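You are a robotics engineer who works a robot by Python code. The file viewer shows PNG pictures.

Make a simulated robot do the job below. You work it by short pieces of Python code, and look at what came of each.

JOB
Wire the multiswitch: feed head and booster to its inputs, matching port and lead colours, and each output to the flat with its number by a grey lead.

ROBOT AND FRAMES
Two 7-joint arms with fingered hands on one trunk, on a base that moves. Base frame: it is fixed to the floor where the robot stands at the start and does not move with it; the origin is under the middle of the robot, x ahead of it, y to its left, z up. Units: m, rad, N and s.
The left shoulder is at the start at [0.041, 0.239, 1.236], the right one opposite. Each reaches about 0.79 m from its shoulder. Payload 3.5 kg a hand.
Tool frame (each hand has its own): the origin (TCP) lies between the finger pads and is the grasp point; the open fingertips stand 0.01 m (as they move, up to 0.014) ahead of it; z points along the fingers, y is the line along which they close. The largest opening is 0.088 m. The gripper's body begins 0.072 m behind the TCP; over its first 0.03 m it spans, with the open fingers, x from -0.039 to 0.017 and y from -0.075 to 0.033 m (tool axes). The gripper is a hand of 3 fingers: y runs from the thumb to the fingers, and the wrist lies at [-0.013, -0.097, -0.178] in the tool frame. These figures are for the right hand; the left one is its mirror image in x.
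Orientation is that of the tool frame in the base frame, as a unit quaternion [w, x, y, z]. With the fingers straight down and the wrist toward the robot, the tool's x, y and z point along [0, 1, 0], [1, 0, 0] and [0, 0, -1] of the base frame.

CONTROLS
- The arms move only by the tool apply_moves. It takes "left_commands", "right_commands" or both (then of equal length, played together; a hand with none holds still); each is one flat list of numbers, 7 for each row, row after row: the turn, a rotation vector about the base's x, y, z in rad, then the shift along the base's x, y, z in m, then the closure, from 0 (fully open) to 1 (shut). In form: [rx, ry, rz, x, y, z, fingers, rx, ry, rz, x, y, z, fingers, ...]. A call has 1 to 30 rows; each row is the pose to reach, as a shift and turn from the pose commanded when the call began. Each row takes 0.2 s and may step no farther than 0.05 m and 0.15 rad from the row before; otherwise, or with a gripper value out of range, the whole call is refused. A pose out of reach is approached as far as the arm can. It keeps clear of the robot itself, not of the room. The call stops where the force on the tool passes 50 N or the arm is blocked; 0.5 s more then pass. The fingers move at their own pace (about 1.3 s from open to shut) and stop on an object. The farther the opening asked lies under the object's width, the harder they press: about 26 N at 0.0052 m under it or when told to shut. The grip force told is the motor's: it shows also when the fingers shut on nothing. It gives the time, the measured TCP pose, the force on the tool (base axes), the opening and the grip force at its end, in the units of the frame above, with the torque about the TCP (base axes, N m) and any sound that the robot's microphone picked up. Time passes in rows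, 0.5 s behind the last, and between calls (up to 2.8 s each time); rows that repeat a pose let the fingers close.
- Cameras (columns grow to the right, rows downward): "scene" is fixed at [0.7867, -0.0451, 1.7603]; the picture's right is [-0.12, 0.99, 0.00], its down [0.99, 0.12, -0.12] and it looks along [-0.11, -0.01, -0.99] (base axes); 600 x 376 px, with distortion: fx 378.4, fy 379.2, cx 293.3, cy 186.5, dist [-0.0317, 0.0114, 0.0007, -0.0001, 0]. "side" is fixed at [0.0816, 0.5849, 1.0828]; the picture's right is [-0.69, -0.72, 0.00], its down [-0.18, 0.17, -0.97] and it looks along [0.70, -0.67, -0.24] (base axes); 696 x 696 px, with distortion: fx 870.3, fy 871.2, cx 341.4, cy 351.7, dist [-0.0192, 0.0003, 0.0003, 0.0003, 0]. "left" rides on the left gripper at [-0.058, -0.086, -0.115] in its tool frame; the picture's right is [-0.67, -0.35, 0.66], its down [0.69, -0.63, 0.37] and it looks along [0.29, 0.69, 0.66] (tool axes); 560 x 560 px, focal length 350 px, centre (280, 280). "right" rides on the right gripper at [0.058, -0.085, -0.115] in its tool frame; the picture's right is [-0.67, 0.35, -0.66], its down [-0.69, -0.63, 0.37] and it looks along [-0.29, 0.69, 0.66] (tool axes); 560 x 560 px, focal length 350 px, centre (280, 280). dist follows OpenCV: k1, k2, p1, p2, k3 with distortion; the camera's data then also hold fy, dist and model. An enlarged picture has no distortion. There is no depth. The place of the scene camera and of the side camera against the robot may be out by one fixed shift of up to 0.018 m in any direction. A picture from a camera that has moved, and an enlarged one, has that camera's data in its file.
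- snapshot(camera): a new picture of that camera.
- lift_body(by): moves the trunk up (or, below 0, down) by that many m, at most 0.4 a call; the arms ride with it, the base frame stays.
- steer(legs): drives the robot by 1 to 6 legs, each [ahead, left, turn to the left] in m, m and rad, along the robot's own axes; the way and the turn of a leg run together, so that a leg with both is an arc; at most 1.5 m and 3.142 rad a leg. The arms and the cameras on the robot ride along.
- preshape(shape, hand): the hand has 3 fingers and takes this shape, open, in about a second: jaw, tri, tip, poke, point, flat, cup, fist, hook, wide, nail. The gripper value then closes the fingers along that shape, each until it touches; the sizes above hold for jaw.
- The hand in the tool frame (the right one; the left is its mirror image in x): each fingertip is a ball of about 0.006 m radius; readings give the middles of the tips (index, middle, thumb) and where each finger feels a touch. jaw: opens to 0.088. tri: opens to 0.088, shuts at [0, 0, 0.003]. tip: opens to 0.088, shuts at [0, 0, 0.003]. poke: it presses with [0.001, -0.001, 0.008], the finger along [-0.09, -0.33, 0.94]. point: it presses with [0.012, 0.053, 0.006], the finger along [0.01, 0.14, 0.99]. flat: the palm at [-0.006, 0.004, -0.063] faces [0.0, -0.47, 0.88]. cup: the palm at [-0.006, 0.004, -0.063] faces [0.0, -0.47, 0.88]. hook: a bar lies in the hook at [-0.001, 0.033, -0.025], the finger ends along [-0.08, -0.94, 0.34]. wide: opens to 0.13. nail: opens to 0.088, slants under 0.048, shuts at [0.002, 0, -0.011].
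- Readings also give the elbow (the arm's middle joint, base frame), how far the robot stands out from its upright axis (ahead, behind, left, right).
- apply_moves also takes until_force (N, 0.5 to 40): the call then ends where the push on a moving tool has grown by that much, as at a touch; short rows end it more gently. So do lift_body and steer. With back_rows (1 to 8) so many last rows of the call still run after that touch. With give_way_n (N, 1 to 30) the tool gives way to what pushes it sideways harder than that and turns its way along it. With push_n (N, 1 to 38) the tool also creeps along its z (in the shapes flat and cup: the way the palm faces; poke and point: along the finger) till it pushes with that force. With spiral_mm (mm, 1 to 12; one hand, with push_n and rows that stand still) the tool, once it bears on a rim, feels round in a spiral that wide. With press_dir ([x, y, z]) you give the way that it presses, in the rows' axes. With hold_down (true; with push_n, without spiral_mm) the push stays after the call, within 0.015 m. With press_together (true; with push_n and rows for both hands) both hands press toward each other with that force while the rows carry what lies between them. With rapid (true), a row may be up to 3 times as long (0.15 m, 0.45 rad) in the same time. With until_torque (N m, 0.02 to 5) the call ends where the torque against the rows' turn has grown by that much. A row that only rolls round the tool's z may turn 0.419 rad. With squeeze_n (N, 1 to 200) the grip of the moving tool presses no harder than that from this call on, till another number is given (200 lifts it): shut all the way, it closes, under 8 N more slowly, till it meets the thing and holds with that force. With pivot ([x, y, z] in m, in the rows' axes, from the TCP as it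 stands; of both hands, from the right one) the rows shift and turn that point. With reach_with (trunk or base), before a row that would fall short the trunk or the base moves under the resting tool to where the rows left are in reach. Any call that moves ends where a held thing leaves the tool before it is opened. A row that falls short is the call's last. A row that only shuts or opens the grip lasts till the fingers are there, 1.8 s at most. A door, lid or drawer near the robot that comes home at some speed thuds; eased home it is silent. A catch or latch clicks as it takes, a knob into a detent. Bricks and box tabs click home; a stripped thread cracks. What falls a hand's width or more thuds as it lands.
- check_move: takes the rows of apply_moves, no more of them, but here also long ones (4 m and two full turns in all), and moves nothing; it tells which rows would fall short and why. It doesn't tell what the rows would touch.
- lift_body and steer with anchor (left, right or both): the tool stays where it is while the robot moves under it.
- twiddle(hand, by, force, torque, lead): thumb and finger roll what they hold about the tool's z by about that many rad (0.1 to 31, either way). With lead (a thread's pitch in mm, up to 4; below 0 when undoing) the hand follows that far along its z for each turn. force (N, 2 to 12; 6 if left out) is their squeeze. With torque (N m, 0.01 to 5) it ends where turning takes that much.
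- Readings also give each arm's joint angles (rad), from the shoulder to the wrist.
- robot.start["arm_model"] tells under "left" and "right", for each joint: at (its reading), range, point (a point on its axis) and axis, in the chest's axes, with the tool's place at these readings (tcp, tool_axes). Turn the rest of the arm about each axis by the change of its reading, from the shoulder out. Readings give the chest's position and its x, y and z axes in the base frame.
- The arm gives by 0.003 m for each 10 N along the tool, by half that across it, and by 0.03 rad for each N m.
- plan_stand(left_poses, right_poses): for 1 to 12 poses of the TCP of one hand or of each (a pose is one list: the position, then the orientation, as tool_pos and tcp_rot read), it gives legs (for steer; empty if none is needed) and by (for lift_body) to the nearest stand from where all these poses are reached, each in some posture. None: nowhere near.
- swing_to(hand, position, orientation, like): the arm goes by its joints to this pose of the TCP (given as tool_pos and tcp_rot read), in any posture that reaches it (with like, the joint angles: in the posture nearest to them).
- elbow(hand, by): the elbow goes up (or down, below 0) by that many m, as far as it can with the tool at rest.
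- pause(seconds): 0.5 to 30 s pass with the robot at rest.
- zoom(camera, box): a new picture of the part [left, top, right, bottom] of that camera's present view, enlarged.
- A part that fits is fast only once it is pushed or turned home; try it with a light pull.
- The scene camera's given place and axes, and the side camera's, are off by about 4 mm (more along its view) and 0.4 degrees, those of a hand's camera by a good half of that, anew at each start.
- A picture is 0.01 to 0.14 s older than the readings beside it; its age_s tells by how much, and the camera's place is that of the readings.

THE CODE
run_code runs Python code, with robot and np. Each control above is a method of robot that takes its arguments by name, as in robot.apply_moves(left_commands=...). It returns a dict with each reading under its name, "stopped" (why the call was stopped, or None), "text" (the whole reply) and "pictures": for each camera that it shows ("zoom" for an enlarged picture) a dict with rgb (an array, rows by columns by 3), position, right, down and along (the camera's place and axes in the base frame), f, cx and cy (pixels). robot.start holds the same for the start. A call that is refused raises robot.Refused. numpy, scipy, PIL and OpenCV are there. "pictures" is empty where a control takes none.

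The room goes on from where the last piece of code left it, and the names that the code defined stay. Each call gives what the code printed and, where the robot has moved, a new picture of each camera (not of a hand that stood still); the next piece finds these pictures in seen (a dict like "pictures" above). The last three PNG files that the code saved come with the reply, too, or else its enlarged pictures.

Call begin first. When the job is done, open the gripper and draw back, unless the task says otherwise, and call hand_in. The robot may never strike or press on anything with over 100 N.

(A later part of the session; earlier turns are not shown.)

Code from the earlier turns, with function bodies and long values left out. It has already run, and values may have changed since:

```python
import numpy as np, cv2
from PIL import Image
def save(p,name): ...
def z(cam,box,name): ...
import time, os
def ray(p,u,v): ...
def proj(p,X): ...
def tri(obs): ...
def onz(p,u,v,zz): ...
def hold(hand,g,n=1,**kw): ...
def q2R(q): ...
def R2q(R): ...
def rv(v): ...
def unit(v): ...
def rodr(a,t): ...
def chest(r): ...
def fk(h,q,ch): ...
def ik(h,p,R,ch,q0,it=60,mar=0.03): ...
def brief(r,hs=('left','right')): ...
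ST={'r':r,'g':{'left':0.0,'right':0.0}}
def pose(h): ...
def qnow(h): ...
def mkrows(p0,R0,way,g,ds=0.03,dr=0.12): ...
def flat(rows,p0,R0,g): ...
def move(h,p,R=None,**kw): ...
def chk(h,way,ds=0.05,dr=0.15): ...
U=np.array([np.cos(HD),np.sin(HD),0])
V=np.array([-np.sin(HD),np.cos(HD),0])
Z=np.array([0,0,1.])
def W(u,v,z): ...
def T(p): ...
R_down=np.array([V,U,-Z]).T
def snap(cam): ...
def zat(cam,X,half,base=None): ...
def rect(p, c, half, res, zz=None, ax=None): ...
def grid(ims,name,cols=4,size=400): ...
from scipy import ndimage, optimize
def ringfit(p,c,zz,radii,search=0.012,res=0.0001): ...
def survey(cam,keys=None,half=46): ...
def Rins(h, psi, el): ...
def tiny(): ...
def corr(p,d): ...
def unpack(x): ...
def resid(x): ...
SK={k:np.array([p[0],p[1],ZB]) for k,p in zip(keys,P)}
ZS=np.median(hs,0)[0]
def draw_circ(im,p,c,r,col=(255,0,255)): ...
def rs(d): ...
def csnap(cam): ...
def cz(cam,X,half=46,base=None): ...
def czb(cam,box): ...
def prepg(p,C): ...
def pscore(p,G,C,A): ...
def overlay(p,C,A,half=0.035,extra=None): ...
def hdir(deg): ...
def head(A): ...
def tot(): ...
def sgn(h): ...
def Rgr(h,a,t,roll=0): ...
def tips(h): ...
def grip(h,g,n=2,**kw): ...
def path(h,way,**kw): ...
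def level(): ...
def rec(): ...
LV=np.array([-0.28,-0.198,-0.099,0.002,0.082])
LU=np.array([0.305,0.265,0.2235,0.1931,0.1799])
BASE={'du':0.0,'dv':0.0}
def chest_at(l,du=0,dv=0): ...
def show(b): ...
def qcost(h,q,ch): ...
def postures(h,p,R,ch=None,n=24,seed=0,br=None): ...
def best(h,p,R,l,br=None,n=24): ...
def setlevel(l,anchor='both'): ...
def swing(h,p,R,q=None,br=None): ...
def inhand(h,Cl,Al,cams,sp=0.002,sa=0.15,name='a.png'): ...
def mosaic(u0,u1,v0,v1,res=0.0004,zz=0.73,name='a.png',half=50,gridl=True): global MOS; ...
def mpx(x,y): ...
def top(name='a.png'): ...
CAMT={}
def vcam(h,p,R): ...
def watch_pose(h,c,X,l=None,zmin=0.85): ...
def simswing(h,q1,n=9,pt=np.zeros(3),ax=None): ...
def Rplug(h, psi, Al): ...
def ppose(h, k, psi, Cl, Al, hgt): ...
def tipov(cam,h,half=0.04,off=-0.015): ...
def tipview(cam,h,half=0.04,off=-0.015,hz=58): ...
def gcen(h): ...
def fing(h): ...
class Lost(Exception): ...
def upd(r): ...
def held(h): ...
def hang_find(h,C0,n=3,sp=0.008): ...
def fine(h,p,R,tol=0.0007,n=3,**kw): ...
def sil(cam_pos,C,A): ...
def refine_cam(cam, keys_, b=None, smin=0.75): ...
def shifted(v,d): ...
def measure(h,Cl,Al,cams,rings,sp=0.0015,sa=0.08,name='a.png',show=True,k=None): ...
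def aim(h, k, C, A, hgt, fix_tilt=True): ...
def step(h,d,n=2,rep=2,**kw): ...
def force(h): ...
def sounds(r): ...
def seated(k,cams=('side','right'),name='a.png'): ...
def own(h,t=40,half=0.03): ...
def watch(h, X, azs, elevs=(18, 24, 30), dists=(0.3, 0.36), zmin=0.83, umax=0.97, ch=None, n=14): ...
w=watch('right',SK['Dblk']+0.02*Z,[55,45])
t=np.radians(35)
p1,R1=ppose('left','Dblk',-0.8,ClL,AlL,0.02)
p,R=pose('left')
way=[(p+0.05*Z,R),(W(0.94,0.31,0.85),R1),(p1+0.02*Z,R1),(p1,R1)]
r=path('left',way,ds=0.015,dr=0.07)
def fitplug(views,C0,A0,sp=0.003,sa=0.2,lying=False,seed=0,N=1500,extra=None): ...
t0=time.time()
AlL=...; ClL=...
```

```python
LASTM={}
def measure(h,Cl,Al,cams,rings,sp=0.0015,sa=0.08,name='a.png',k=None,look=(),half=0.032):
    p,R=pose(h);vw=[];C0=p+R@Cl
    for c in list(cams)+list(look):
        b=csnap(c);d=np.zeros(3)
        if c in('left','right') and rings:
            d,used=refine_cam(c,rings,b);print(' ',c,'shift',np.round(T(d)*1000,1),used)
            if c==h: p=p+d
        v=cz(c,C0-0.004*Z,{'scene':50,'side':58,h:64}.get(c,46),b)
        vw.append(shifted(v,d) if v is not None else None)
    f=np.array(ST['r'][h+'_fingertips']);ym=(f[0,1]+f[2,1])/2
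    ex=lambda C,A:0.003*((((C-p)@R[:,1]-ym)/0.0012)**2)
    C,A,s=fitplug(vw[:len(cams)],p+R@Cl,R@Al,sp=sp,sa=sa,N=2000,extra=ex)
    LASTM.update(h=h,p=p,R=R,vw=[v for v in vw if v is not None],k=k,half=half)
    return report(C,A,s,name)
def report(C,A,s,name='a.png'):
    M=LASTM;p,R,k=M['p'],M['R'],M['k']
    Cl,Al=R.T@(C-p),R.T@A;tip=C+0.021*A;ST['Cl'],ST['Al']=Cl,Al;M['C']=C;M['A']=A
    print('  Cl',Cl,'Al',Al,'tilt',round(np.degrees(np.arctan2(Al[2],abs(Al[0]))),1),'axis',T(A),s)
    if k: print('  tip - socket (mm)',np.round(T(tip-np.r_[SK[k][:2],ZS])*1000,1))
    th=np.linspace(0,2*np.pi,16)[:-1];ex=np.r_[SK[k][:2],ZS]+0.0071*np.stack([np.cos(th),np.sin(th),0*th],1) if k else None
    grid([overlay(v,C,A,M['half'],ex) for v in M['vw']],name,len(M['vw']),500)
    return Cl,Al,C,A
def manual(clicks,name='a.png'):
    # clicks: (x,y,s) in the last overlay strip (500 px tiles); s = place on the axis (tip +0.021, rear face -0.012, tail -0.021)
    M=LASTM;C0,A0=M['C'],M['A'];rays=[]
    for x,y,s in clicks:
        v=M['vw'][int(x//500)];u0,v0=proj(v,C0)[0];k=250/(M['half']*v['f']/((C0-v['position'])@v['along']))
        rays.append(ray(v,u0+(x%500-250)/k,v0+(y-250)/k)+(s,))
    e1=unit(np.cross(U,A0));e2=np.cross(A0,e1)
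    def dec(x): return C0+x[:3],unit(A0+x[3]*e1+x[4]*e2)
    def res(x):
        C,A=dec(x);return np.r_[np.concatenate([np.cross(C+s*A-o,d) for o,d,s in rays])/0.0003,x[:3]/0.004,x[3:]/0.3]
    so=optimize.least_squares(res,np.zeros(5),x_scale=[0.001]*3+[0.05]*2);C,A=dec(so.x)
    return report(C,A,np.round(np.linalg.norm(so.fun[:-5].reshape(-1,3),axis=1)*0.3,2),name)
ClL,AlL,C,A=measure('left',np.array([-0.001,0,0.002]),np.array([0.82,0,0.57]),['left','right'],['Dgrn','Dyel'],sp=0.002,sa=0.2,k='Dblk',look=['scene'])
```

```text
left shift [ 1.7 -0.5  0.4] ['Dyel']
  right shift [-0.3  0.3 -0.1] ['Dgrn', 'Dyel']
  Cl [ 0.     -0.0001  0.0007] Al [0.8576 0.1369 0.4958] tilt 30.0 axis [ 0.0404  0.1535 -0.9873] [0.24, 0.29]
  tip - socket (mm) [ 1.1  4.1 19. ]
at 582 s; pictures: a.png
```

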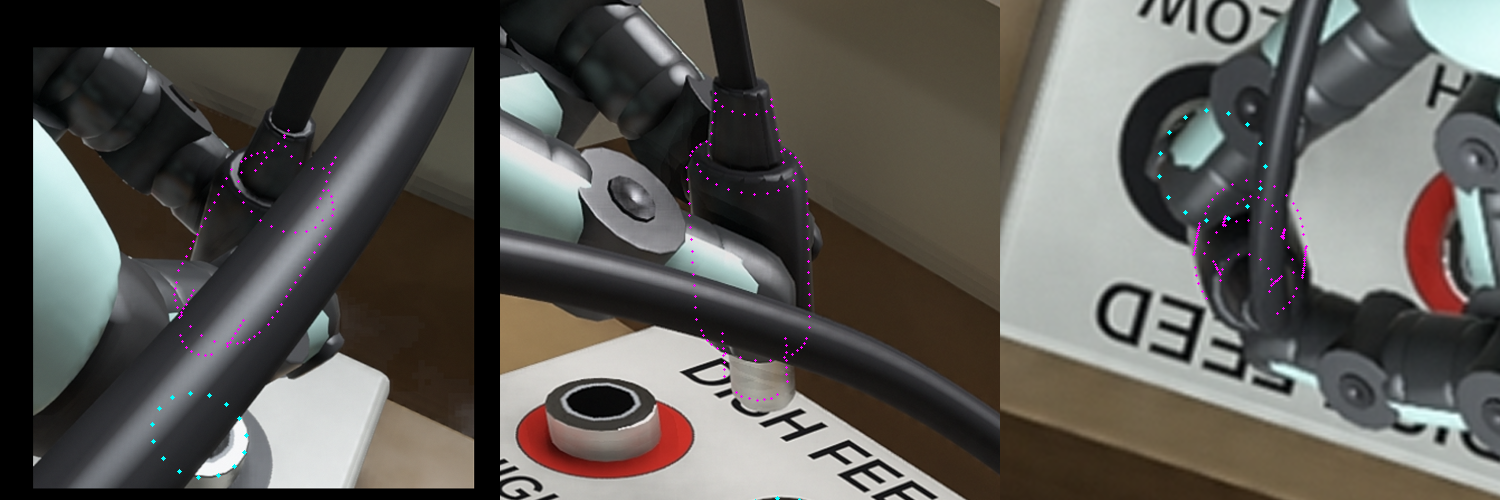

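```python
ClL,AlL,C,A=manual([(290,122,-0.021),(274,174,-0.012),(739,86,-0.021),(745,163,-0.012),(764,403,0.021)])
M=LASTM
print([round(float(pscore(p,prepg(p,C)[1],C[None],A[None])[0]),2) for p in M['vw']],[round(float(pscore(p,prepg(p,C)[0],C[None],A[None])[0]),2) for p in M['vw']])
C2,A2,s=fitplug(M['vw'][:2],C,A,sp=0.0005,sa=0.03);_=report(C2,A2,s,'b.png')
```

```text
Cl [0.0001 0.0004 0.0011] Al [ 0.8365 -0.0381  0.5466] tilt 33.2 axis [-0.0472 -0.0072 -0.9989] [0.27 0.78 0.37 0.68 0.04]
  tip - socket (mm) [-0.2  0.9 18.5]
[0.18, 0.32, 0.36] [0.23, 0.33, 0.35]
  Cl [-0.      0.0005  0.0009] Al [ 0.8348 -0.022   0.5501] tilt 33.4 axis [-0.033   0.0014 -0.9995] [0.2, 0.38]
  tip - socket (mm) [ 0.2  1.2 18.7]
at 582 s; pictures: a.png, b.png
```

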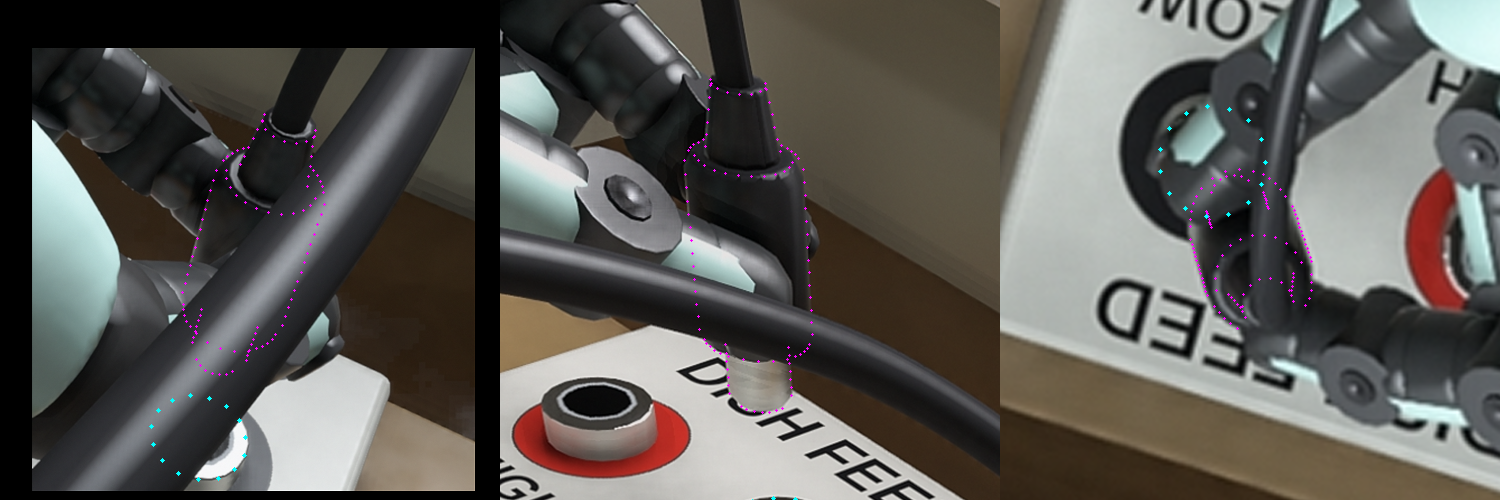

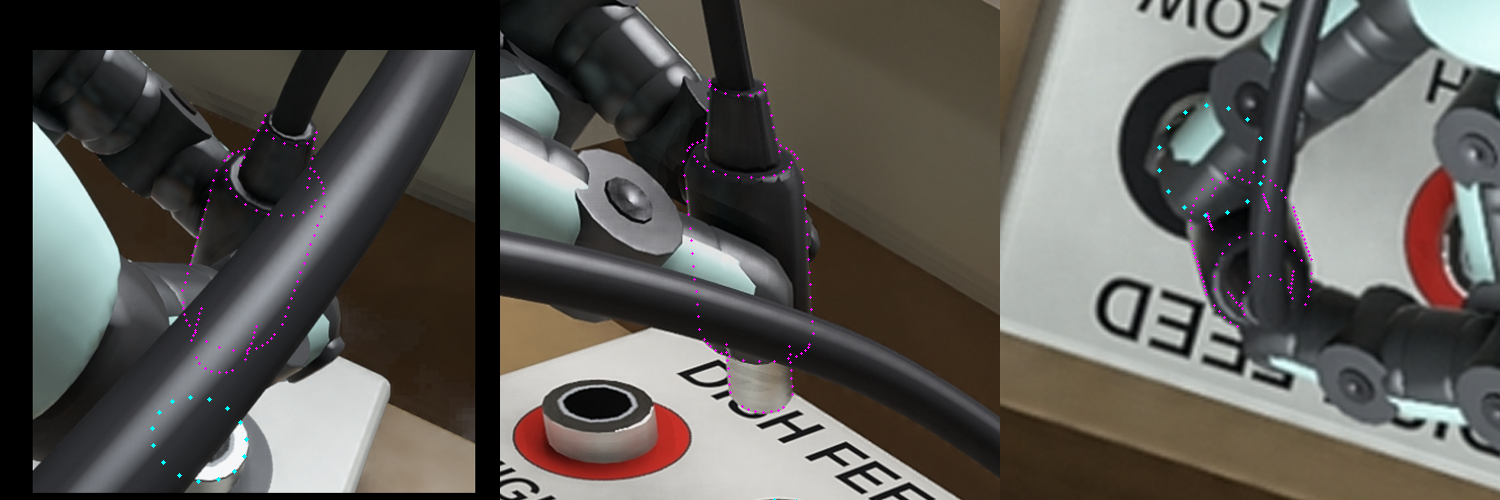

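```python
def pscore(p,G,C,A):
    X,tan=sil(p['position'],C,A)
    if 'smax' in p:
        m=((X[0]-C[0])@A[0])<p['smax'];X=X[:,m];tan=tan[:,m]
    N,M,_=X.shape
    uv=proj(p,X.reshape(-1,3));t=proj(p,(X+tan*0.0005).reshape(-1,3))-uv;t/=np.linalg.norm(t,axis=1,keepdims=True)+1e-9
    uv=uv.reshape(N,M,2).astype(np.float32);t=t.reshape(N,M,2)
    gx=cv2.remap(G[0],uv[...,0],uv[...,1],cv2.INTER_LINEAR);gy=cv2.remap(G[1],uv[...,0],uv[...,1],cv2.INTER_LINEAR)
    gn=np.linalg.norm(gx*t[...,1:]-gy*t[...,:1],axis=2);gt=np.linalg.norm(gx*t[...,:1]+gy*t[...,1:],axis=2)
    return np.tanh(np.maximum(gn-2*gt,0)/7).mean(1)
def measure(h,Cl,Al,cams,rings,sp=0.0015,sa=0.08,name='a.png',k=None,look=(),half=0.032):
    p,R=pose(h);vw=[];C0=p+R@Cl
    for c in list(cams)+list(look):
        b=csnap(c);d=np.zeros(3)
        if c in('left','right') and rings:
            d,used=refine_cam(c,rings,b);print(' ',c,'shift',np.round(T(d)*1000,1),used)
            if c==h: p=p+d
        v=cz(c,C0-0.004*Z,{'scene':50,'side':58,h:64}.get(c,46),b)
        if v is not None and c==h: v['smax']=0.0005
        vw.append(shifted(v,d) if v is not None else None)
    ex=lambda C,A:0.004*((((C-p)@R[:,1])/0.0008)**2+((A@R[:,1])/0.04)**2)
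    C,A,s=fitplug(vw[:len(cams)],p+R@Cl,R@Al,sp=sp,sa=sa,N=1600,extra=ex)
    LASTM.update(h=h,p=p,R=R,vw=[v for v in vw if v is not None],k=k,half=half)
    return report(C,A,s,name)
p1,R1=aim('left','Dblk',C2,A2,0.003)
print(fine('left',p1,R1));fing('left');held('left');brief(ST['r'],['left'])
ClL,AlL,C,A=measure('left',ST['Cl'],ST['Al'],['left','right'],['Dgrn','Dyel'],sp=0.001,sa=0.05,k='Dblk',look=['scene'])
```

```text
[0.0012 0.0015 0.0007]
  t 584.5 w 0.0091 f 12.3 tips [[-0.0001, 0.01, 0.0026], [0.0012, -0.0098, 0.0016]] touch [[0.0001, 0.007, 0.0024], None, [0.0006, -0.006, 0.0028]] F [0.05, -0.44, -0.81]
stopped: None | base [0.218, 0.0637, -0.185] chest [0.2677, 0.0605, 1.0676] out [0.799, 0.261, 0.336, 0.401]
  left [1.017, 0.0864, 0.7854] [0.424, 0.419, 0.774, -0.213] F [0.05, -0.44, -0.81] w 0.0091 12.3 elbow [0.5825, 0.2768, 0.8543] q [0.955, 0.272, -0.152, 1.082, 0.209, -0.726, 1.74]
  left shift [ 0.3 -1.  -0.2] ['Dyel']
  right shift [-0.2  0.2 -0.1] ['Dgrn', 'Dyel']
  Cl [0.0007 0.0009 0.001 ] Al [0.842  0.0156 0.5393] tilt 32.6 axis [ 0.0208  0.0376 -0.9991] [0.63, 0.38]
  tip - socket (mm) [0.  2.5 2.4]
at 585 s; pictures: scene, left, side, a.png
```

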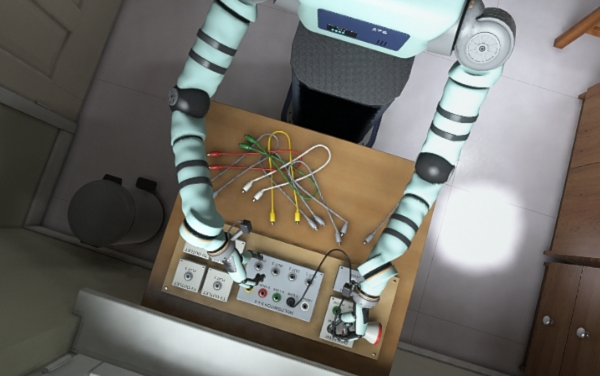

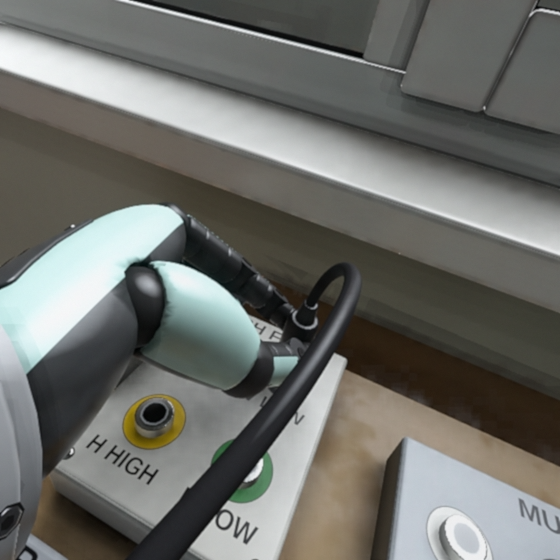

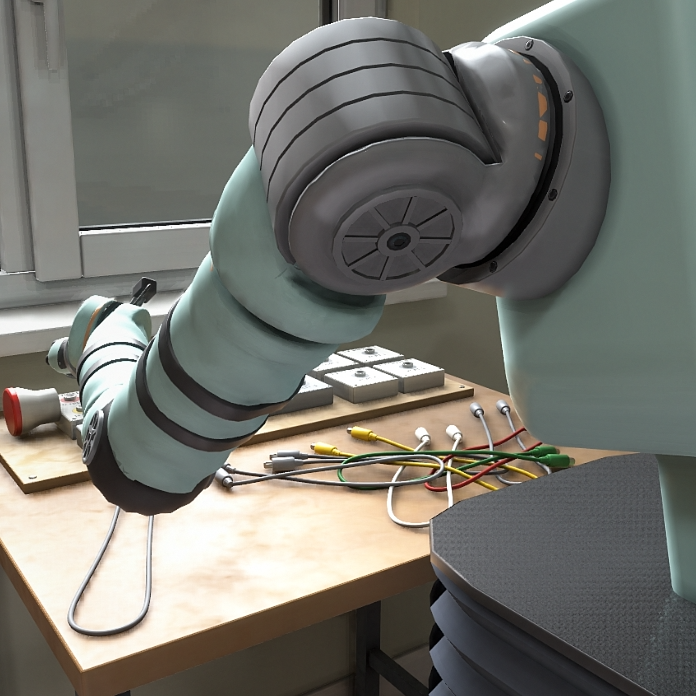

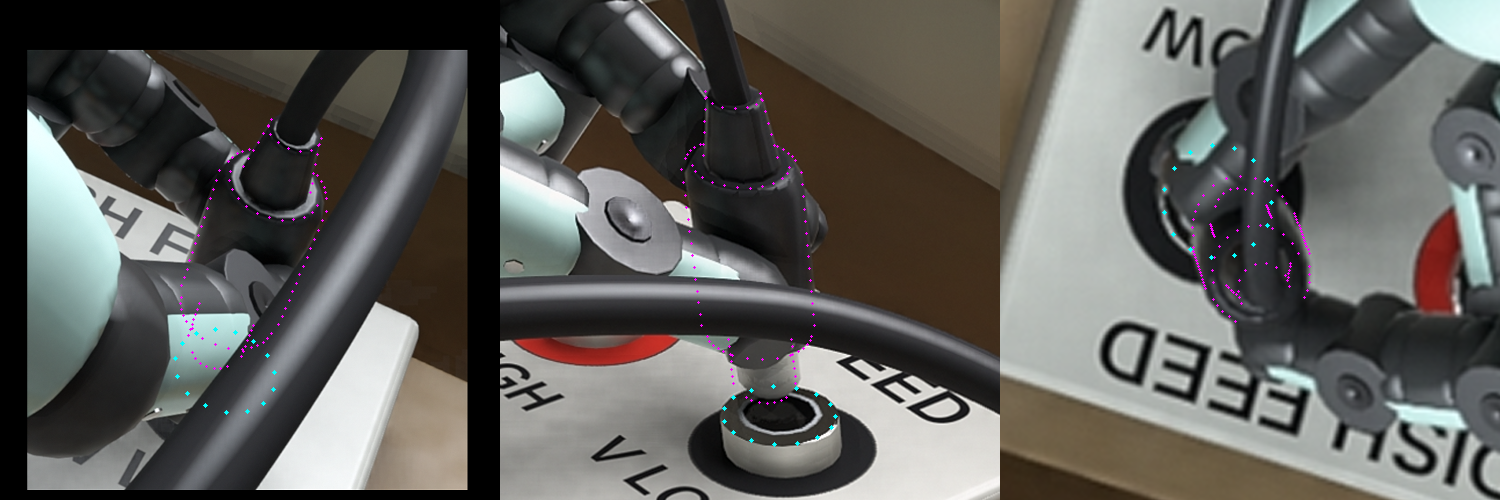

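```python
step('left',-0.0022*V+0.0003*U)
z0=pose('left')[0];ims=[];br_=csnap('right')
def look(cam,k,half=0.028): return overlay(cz(cam,SK[k]+0.015*Z,46 if cam!='side' else 58),np.r_[SK[k][:2],ZS+0.012],-Z,half)
ims.append(look('right','Dblk'))
for i in range(7):
    r=step('left',-0.0025*Z,rep=3);print(np.round(T(pose('left')[0]-z0)*1000,1),'F',np.round(force('left'),1),r['stopped'],sounds(r));fing('left')
    ims.append(look('right','Dblk'))
    if sounds(r) or abs(force('left')[2])>(4.5 if i<2 else 12): break
grid(ims,'a.png',4,400)
```

```text
[-0.5  0.5 -2.2] F [-0.1  0.1 -0.3] None []
  t 586.6 w 0.0091 f 12.0 tips [[-0.0001, 0.01, 0.0026], [0.0002, -0.0103, 0.0023]] touch [[0.0005, 0.0074, 0.0033], None, [-0.0004, -0.0062, 0.002]] F [-0.07, 0.14, -0.27]
[-0.8 -1.7 -5. ] F [-0.2  0.2  0.8] None []
  t 587.7 w 0.0091 f 12.1 tips [[-0.0001, 0.01, 0.0026], [0.0002, -0.0103, 0.0023]] touch [[-0.0004, 0.0079, 0.0031], None, [0.0003, -0.0061, 0.0024]] F [-0.14, 0.27, 0.85]
[-1.5 -0.7 -6.3] F [-0.2 -0.3  2.8] None []
  t 588.9 w 0.0079 f 25.8 tips [[-0.0014, 0.0105, 0.0025], [-0.0003, -0.0087, 0.002]] touch [[-0.0012, 0.0082, 0.0021], None, [-0.0006, -0.0055, 0.0025]] F [-0.22, -0.27, 2.77]
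[-0.8 -0.4 -6.7] F [-0.2 -0.2  5.6] None []
  t 590.0 w 0.0066 f 26.0 tips [[0.0005, 0.0102, 0.0029], [-0.0014, -0.0094, 0.0021]] touch [[-0.0001, 0.0075, 0.0039], None, [-0.0006, -0.0059, 0.0017]] F [-0.2, -0.12, 5.6]
[-2.1 -0.4 -8.3] F [-0.9 -0.3  6.6] None []
  t 591.1 w 0.0066 f 25.6 tips [[0.0005, 0.0102, 0.0029], [-0.0014, -0.0094, 0.0021]] touch [[0.0007, 0.007, 0.0033], None, [-0.0015, -0.0063, 0.0009]] F [-0.91, -0.13, 6.64]
[ -0.2  -1.8 -10.5] F [-0.7  0.3 10.3] None []
  t 592.2 w 0.0068 f 26.0 tips [[0.0005, 0.0102, 0.0029], [-0.002, -0.0079, 0.0014]] touch [[-0.0013, 0.0082, 0.0029], None, [-0.0024, -0.0058, 0.0019]] F [-0.59, 0.41, 10.29]
[ -1.1  -0.5 -12.8] F [-1.8 -0.6  8.4] None ['heard: snap']
  t 593.3 w 0.0068 f 26.4 tips [[-0.0024, 0.0098, 0.0034], [-0.001, -0.0098, 0.0022]] touch [[-0.0016, 0.0082, 0.0028], None, [-0.0011, -0.0058, 0.0012]] F [-1.93, -0.27, 8.39]
at 593 s; pictures: scene, left, side, a.png
```

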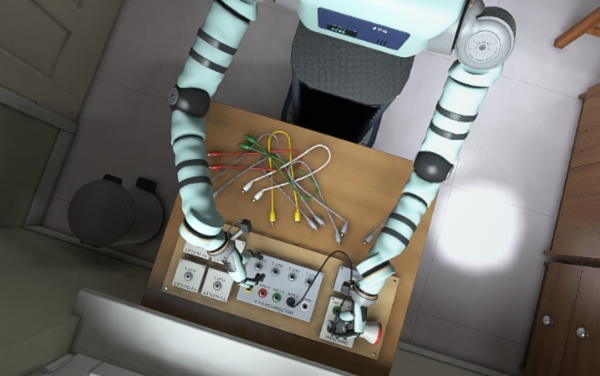

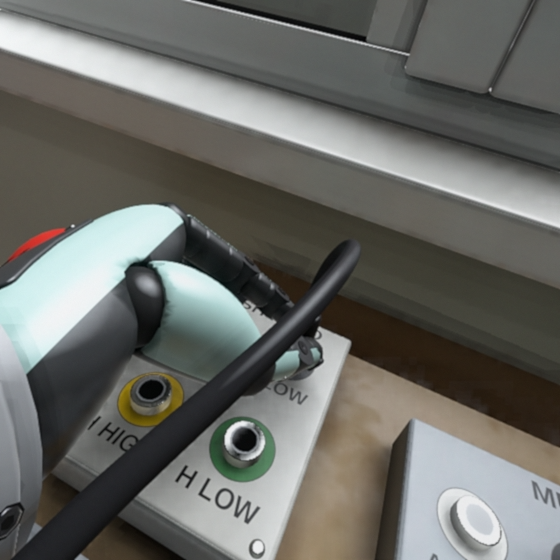

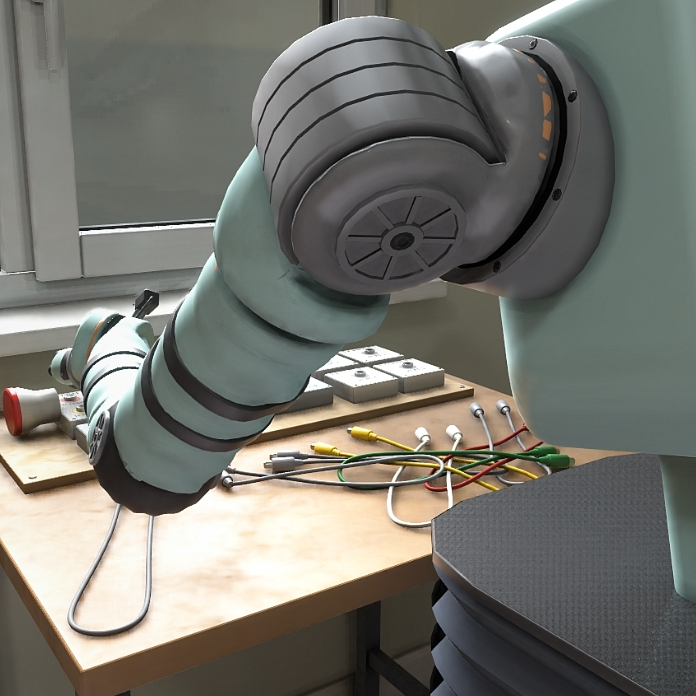

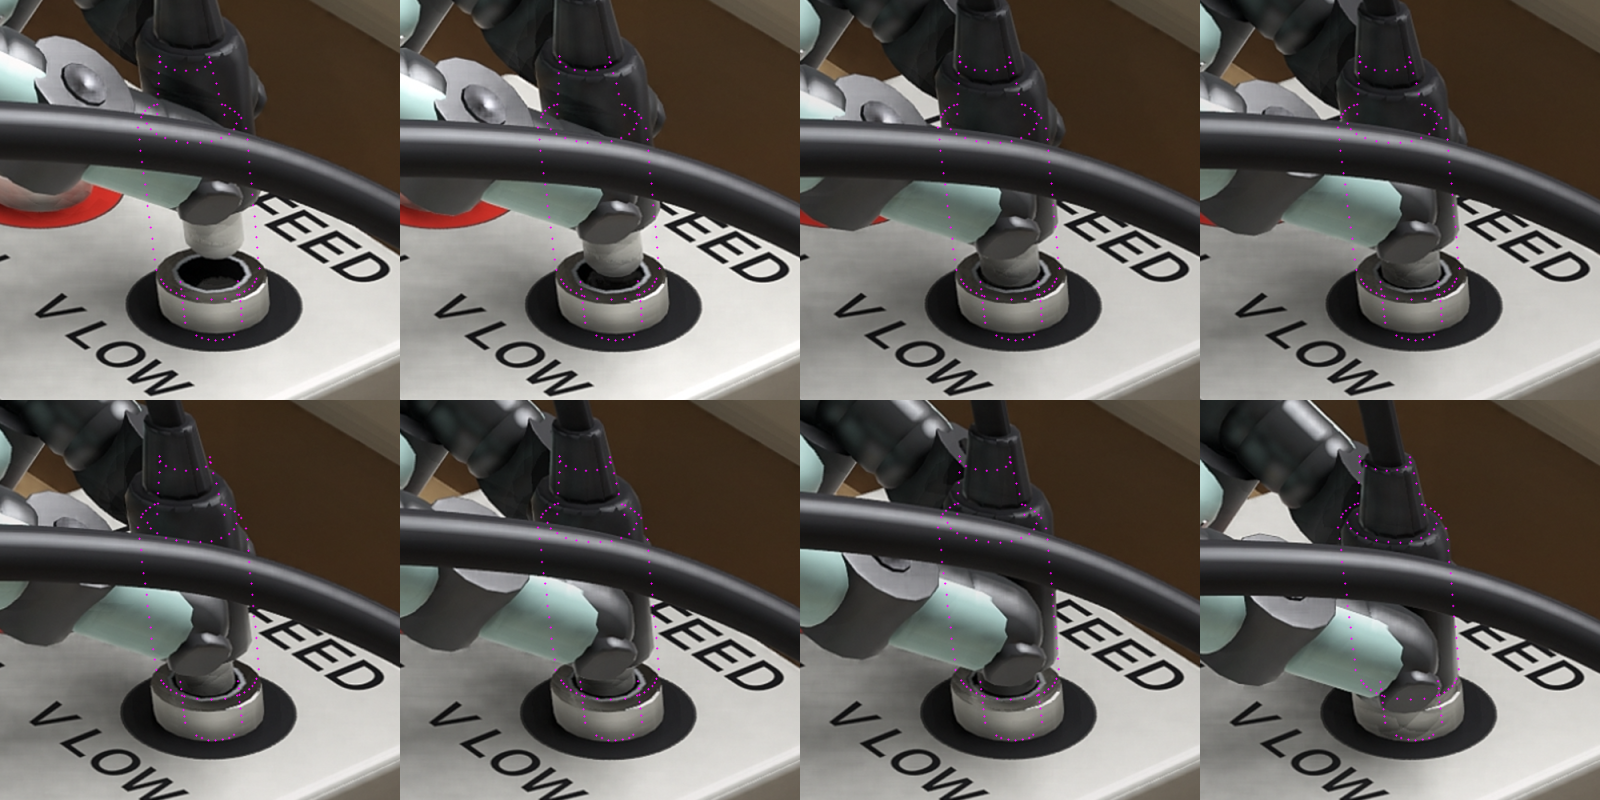

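```python
r=step('left',-0.001*Z,rep=2);print(force('left'),sounds(r))
def release(h,d1=0.03,d2=0.10,up=0.07,side=np.zeros(3),g=0.68):
    step(h,0.004*Z,rep=1);r=grip(h,g,4);p,R=pose(h);back=-unit(R[:,2]*[1,1,0])
    r=path(h,[(p+d1*back+0.012*Z,R),(p+d2*back+up*Z+side,R)],ds=0.012);print('released',np.round(force(h),1),sounds(r));return r
r=release('left',side=0.03*V);brief(r,['left'])
seated('Dblk',('left','right'),'a.png');mosaic(0.48,1.04,-0.22,0.46,0.0005,name='b.png',zz=0.735)
```

```text
[-2.7522 -0.7375  8.93  ] []
released [ 0.   0.  -0.2] []
stopped: None | base [0.218, 0.0637, -0.187] chest [0.2677, 0.0612, 1.0677] out [0.736, 0.261, 0.426, 0.401]
  left [0.9639, 0.1982, 0.8417] [0.425, 0.42, 0.773, -0.213] F [0.0, 0.0, -0.2] w 0.0293 0.1 elbow [0.5396, 0.3727, 0.8351] q [0.705, 0.504, -0.042, 1.588, 0.578, -1.028, 1.693]
Dblk offset from seated (mm) [-0.1 -0.2 -0.8] [ 0.0077  0.0115 -0.9999] [0.68, 0.35]
at 601 s; pictures: scene, left, side, a.png, b.png
```

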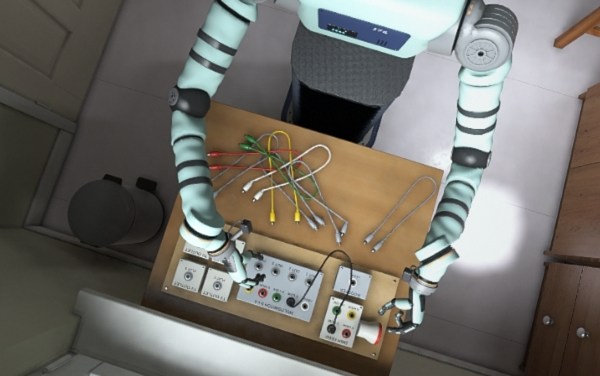

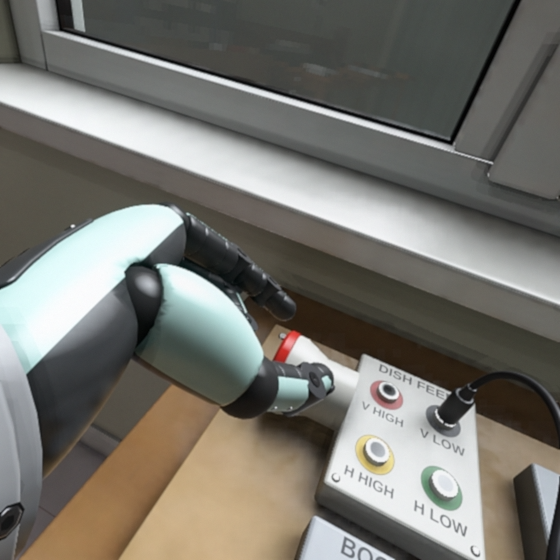

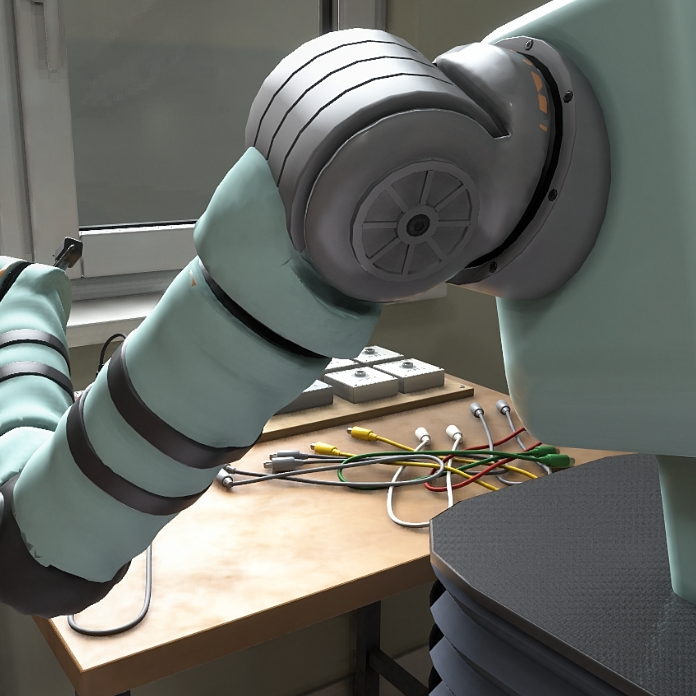

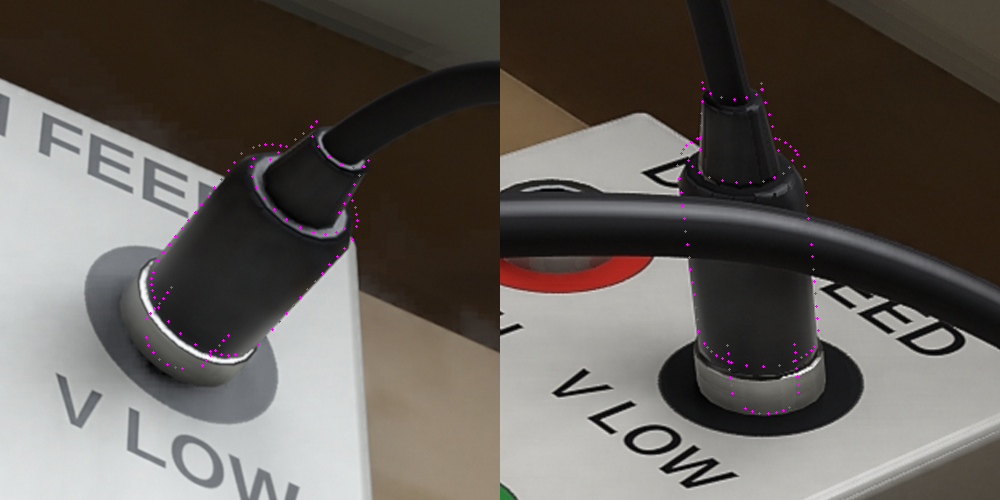

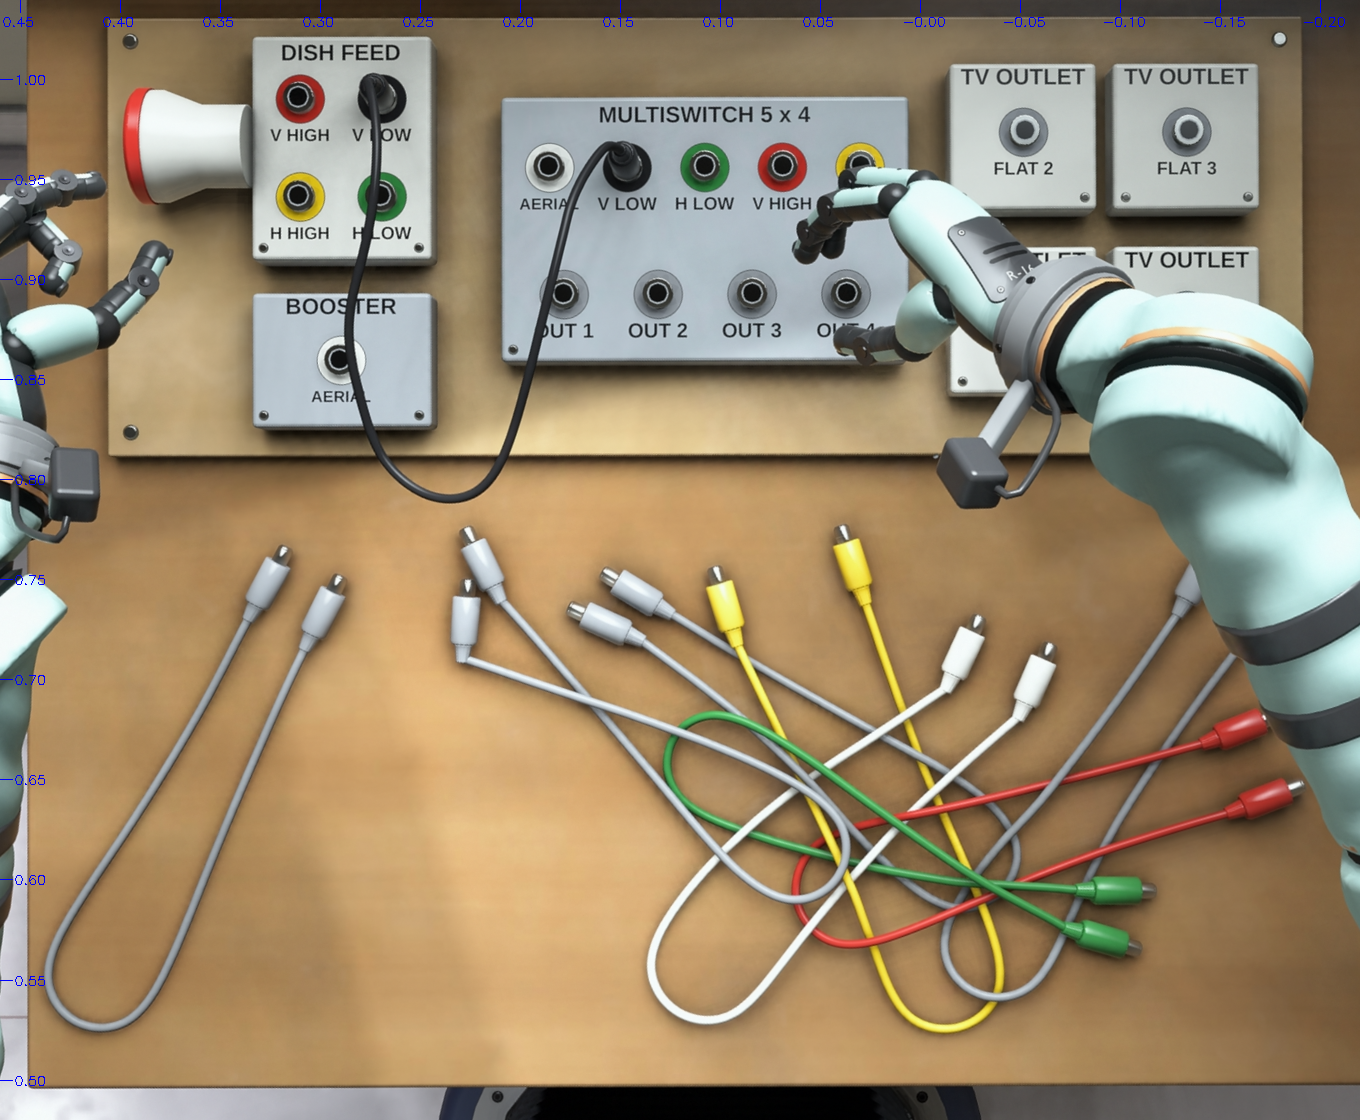

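```python
r=upd(robot.elbow(hand='left',by=0.10))
p,R=pose('left');r=move('left',W(0.84,0.43,0.90),R,ds=0.02)
p,R=pose('right');r=move('right',W(0.82,-0.08,0.90),R,ds=0.02)
r=upd(robot.steer(legs=[[0.04,0,0]]));r=upd(robot.pause(seconds=2));brief(r);print(T(r['chest position']),sounds(r))
BASE['du']=T(r['chest position'])[0]-np.interp(level(),LV,LU);BASE['dv']=T(r['chest position'])[1]-0.1076;print(BASE)
for c in('left','right'):
    d,used=refine_cam(c,['Dred','Dyel','Mgrn','Myel','O2','O4']);print(c,T(d),used)
```

```text
stopped: None | base [0.259, 0.0597, -0.177] chest [0.3062, 0.0538, 1.0674] out [0.673, 0.242, 0.584, 0.513]
  left [0.9432, 0.2636, 0.9002] [0.424, 0.42, 0.774, -0.214] F [0.1, 0.17, 0.2] w 0.0293 0.1 elbow [0.5556, 0.5293, 0.9997] q [0.693, 1.344, -0.525, 1.916, 0.667, -0.819, 2.436]
  right [0.8313, -0.2332, 0.9002] [-0.216, 0.639, 0.713, 0.193] F [-0.24, -0.1, 0.0] w 0.0309 0.1 elbow [0.4805, -0.4196, 0.9562] q [0.998, 0.946, -0.389, 1.56, 1.838, -1.347, 0.806]
[0.2915 0.108  1.0674] []
{'du': np.float64(0.04009507042457311), 'dv': np.float64(0.00044121327924764864)}
left [ 0.0018 -0.0002  0.0006] ['Dred', 'Dyel']
right [-0.0008  0.0009  0.0008] ['Dyel', 'Mgrn', 'Myel', 'O2', 'O4']
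at 610 s; pictures: scene, right, left, side, 972_zoom.png, 973_zoom.png, 974_zoom.png
```

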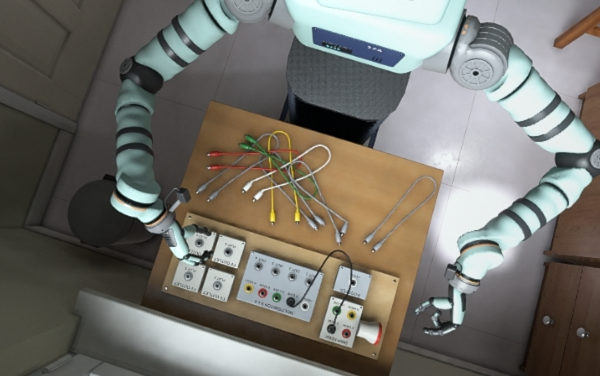

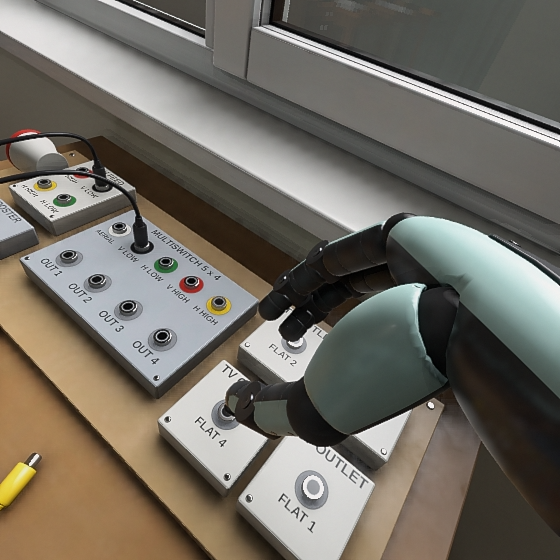

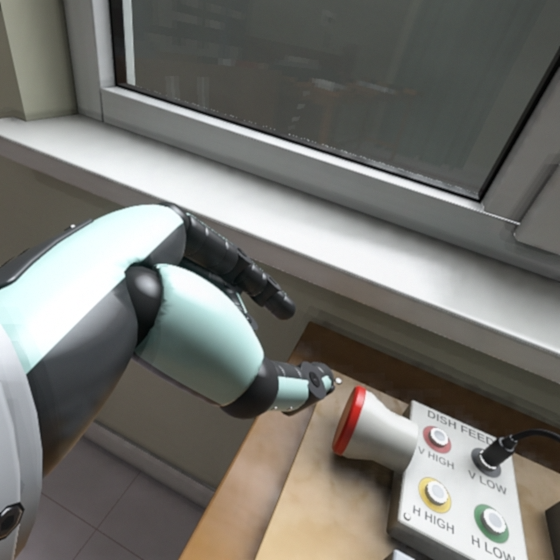

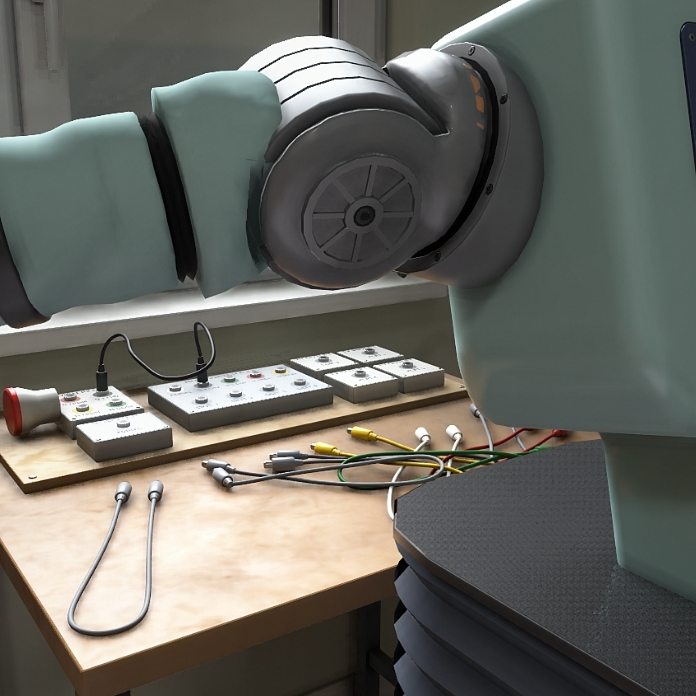

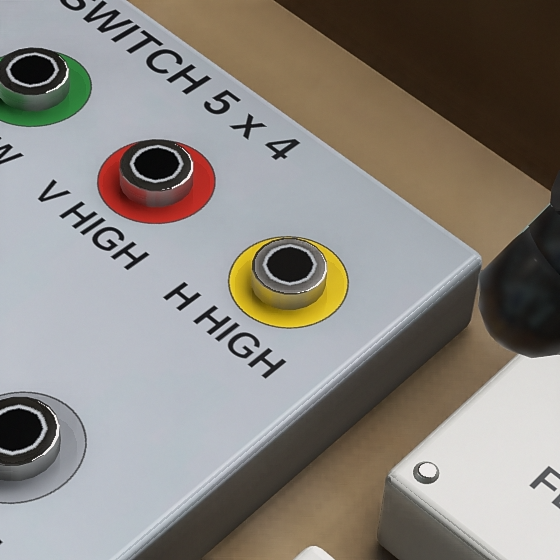

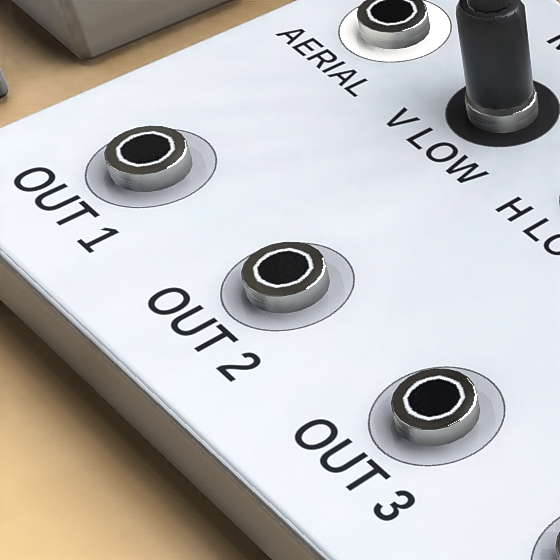

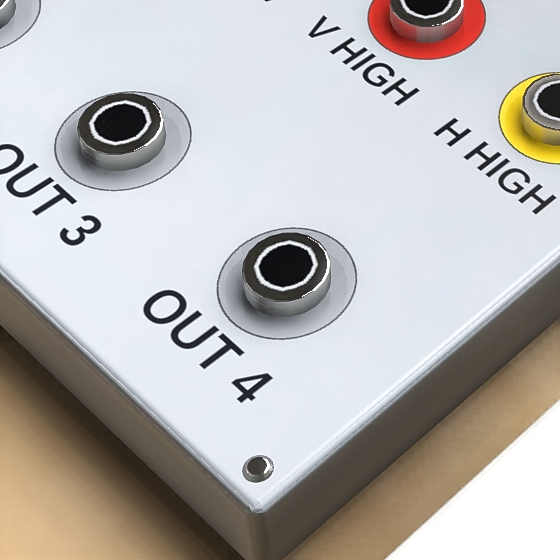

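```python
sc=csnap('scene');sd=csnap('side');ll=csnap('left');rr=csnap('right')
X,e=tri([(sc,338,252.5),(sd,163,379)]);print('loop apex',T(X),e)
print('horn red centre',[ (T(X),e) for X,e in [tri([(sc,379,333),(sd,11,411),(ll,347,421)])]])
for u in [0.96]:
    for px in [(55,389),(40,389),(18,387)]:
        o,d=ray(sd,*px);t=(u-o@U)/(d@U);print('horn top',T(o+t*d))
print('sill corner',[(T(X),e) for X,e in [tri([(sc,79,291),(sd,447,279)])]])
print('glass corner',[(T(X),e) for X,e in [tri([(ll,477,199),(csnap('side'),10,225)])]])
for px in [(340,278),(100,298),(10,306)]: print('sill back',T(onz(sd,*px,0.846)))
print('frame',T(onz(ll,300,200,0.846)),T(onz(rr,400,170,0.846)))
save(czb('side',[60,290,260,490]),'a.png')
```

```text
loop apex [0.8028 0.2374 0.8145] [0.0198, 0.0198]
horn red centre [(array([0.9576, 0.3821, 0.7628]), [0.0026, 0.0006, 0.0023])]
horn top [0.96   0.3296 0.7799]
horn top [0.96   0.3467 0.7827]
horn top [0.96   0.3709 0.7891]
sill corner [(array([ 1.069 , -0.3555,  0.8288]), [0.0011, 0.0011])]
glass corner [(array([0.8435, 0.3946, 0.9861]), [0.0047, 0.0047])]
sill back [ 1.091  -0.1563  0.846 ]
sill back [1.1365 0.212  0.846 ]
sill back [1.148  0.3298 0.846 ]
frame [1.1428 0.5133 0.846 ] [ 1.1952 -0.022   0.846 ]
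at 610 s; pictures: a.png
```

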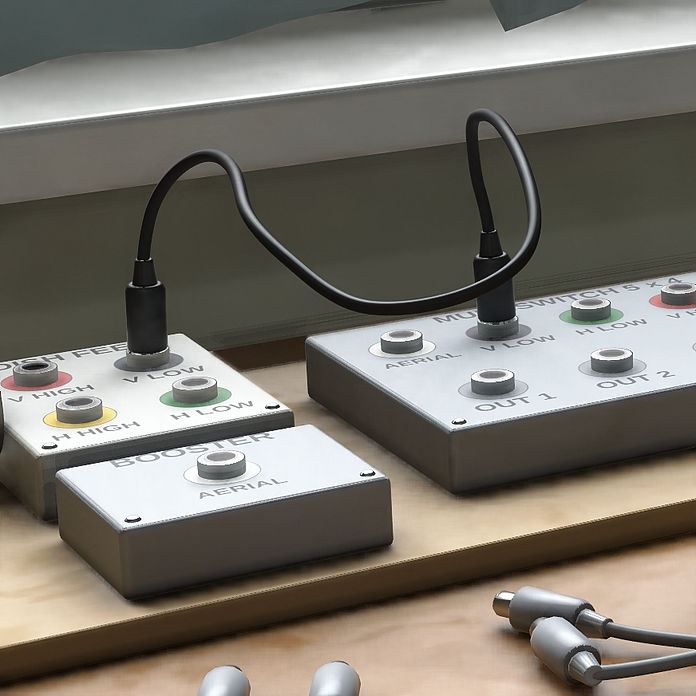

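```python
def raymarks(X0,cam2,zs,half=80,name='a.png'):
    sc=csnap('scene');d=X0-sc['position'];P_=np.array([sc['position']+d*(z_-sc['position'][2])/d[2] for z_ in zs])
    v=cz(cam2,P_[len(zs)//2],half);im=v['rgb'].copy()
    for z_,(a,b) in zip(zs,proj(v,P_)):
        cv2.circle(im,(int(a),int(b)),3,(255,0,255),-1);cv2.putText(im,'%.2f'%z_,(int(a)+6,int(b)+4),0,0.45,(255,0,255),1)
    Image.fromarray(im).save(name);print(T(P_))
raymarks(mpx(450,498),'side',np.arange(0.77,0.851,0.01))
```

```text
[[0.7905 0.2302 0.77  ]
 [0.7904 0.2288 0.78  ]
 [0.7902 0.2275 0.79  ]
 [0.7901 0.2261 0.8   ]
 [0.7899 0.2247 0.81  ]
 [0.7898 0.2234 0.82  ]
 [0.7897 0.222  0.83  ]
 [0.7895 0.2206 0.84  ]
 [0.7894 0.2192 0.85  ]]
at 610 s; pictures: a.png
```

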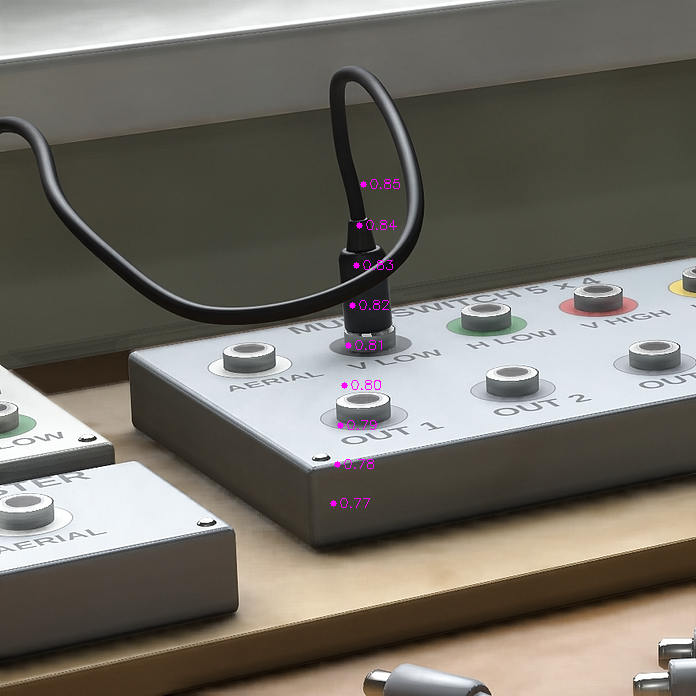

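```python
upd(robot.preshape(shape='tri',hand='left'));grip('left',0.45,2)
ap=W(0.790,0.2228,0.825);R0=rv(-V*0.35)@R_down;p0=ap+0.018*R0[:,2]
ps=postures('left',p0-0.08*R0[:,2],R0,br=-1);print(show(ps[0]));simswing('left',ps[0][1],5)
R2=rv(-V*1.15)@R_down;print(show(postures('left',W(1.06,0.215,0.93),R2,br=-1)[0]))
r=swing('left',p0-0.08*R0[:,2],R0,q=ps[0][1]);brief(r,['left'])
r=move('left',p0,R0,ds=0.015)
r=grip('left',0.97,5,squeeze_n=4);fing('left')
print(chk('left',[(W(0.85,0.22,0.89),rv(-V*0.7)@R_down),(W(0.96,0.215,0.95),rv(-V*1.0)@R_down),(W(1.06,0.215,0.93),R2)])['text'])
```

```text
0.61 q=[ 1.17  0.91 -0.95  2.3   0.98 -2.02  2.06] elbow=[0.58 0.52 0.97]
   [0.878 0.429 0.902] wrist [0.7  0.47 0.99] elbow [0.45 0.62 1.  ] 
   [0.861 0.367 0.878] wrist [0.69 0.41 0.99] elbow [0.48 0.6  0.98] 
   [0.834 0.309 0.866] wrist [0.68 0.34 0.99] elbow [0.52 0.58 0.97] 
   [0.802 0.26  0.868] wrist [0.65 0.28 1.  ] elbow [0.55 0.55 0.97] 
   [0.769 0.223 0.883] wrist [0.62 0.24 1.02] elbow [0.58 0.52 0.97] 
0.01 q=[ 1.19  0.34 -0.59  0.99 -0.92 -0.69  1.94] elbow=[0.61 0.37 0.91]
stopped: None | base [0.259, 0.0597, -0.177] chest [0.3065, 0.0541, 1.0665] out [0.673, 0.242, 0.475, 0.513]
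  left [0.7955, 0.0807, 0.883] [0.132, 0.755, 0.632, 0.113] F [0.1, 0.7, 0.5] w 0.0478 0.1 elbow [0.6584, 0.4049, 0.973] q [1.18, 0.911, -0.956, 2.309, 1.0, -2.042, 2.08]
  t 619.0 w 0.0025 f 0.1 tips [[-0.0078, 0.0066, 0.0045], [0.0003, -0.008, 0.0036]] touch None F [0.09, 0.07, -0.04]
every row is in reach
left fingertips at the last pose, as now bent (base frame): [[1.087, 0.01, 0.935], [1.089, 0.024, 0.935], [1.081, 0.018, 0.921]]
at 619 s; pictures: scene, left, side
```

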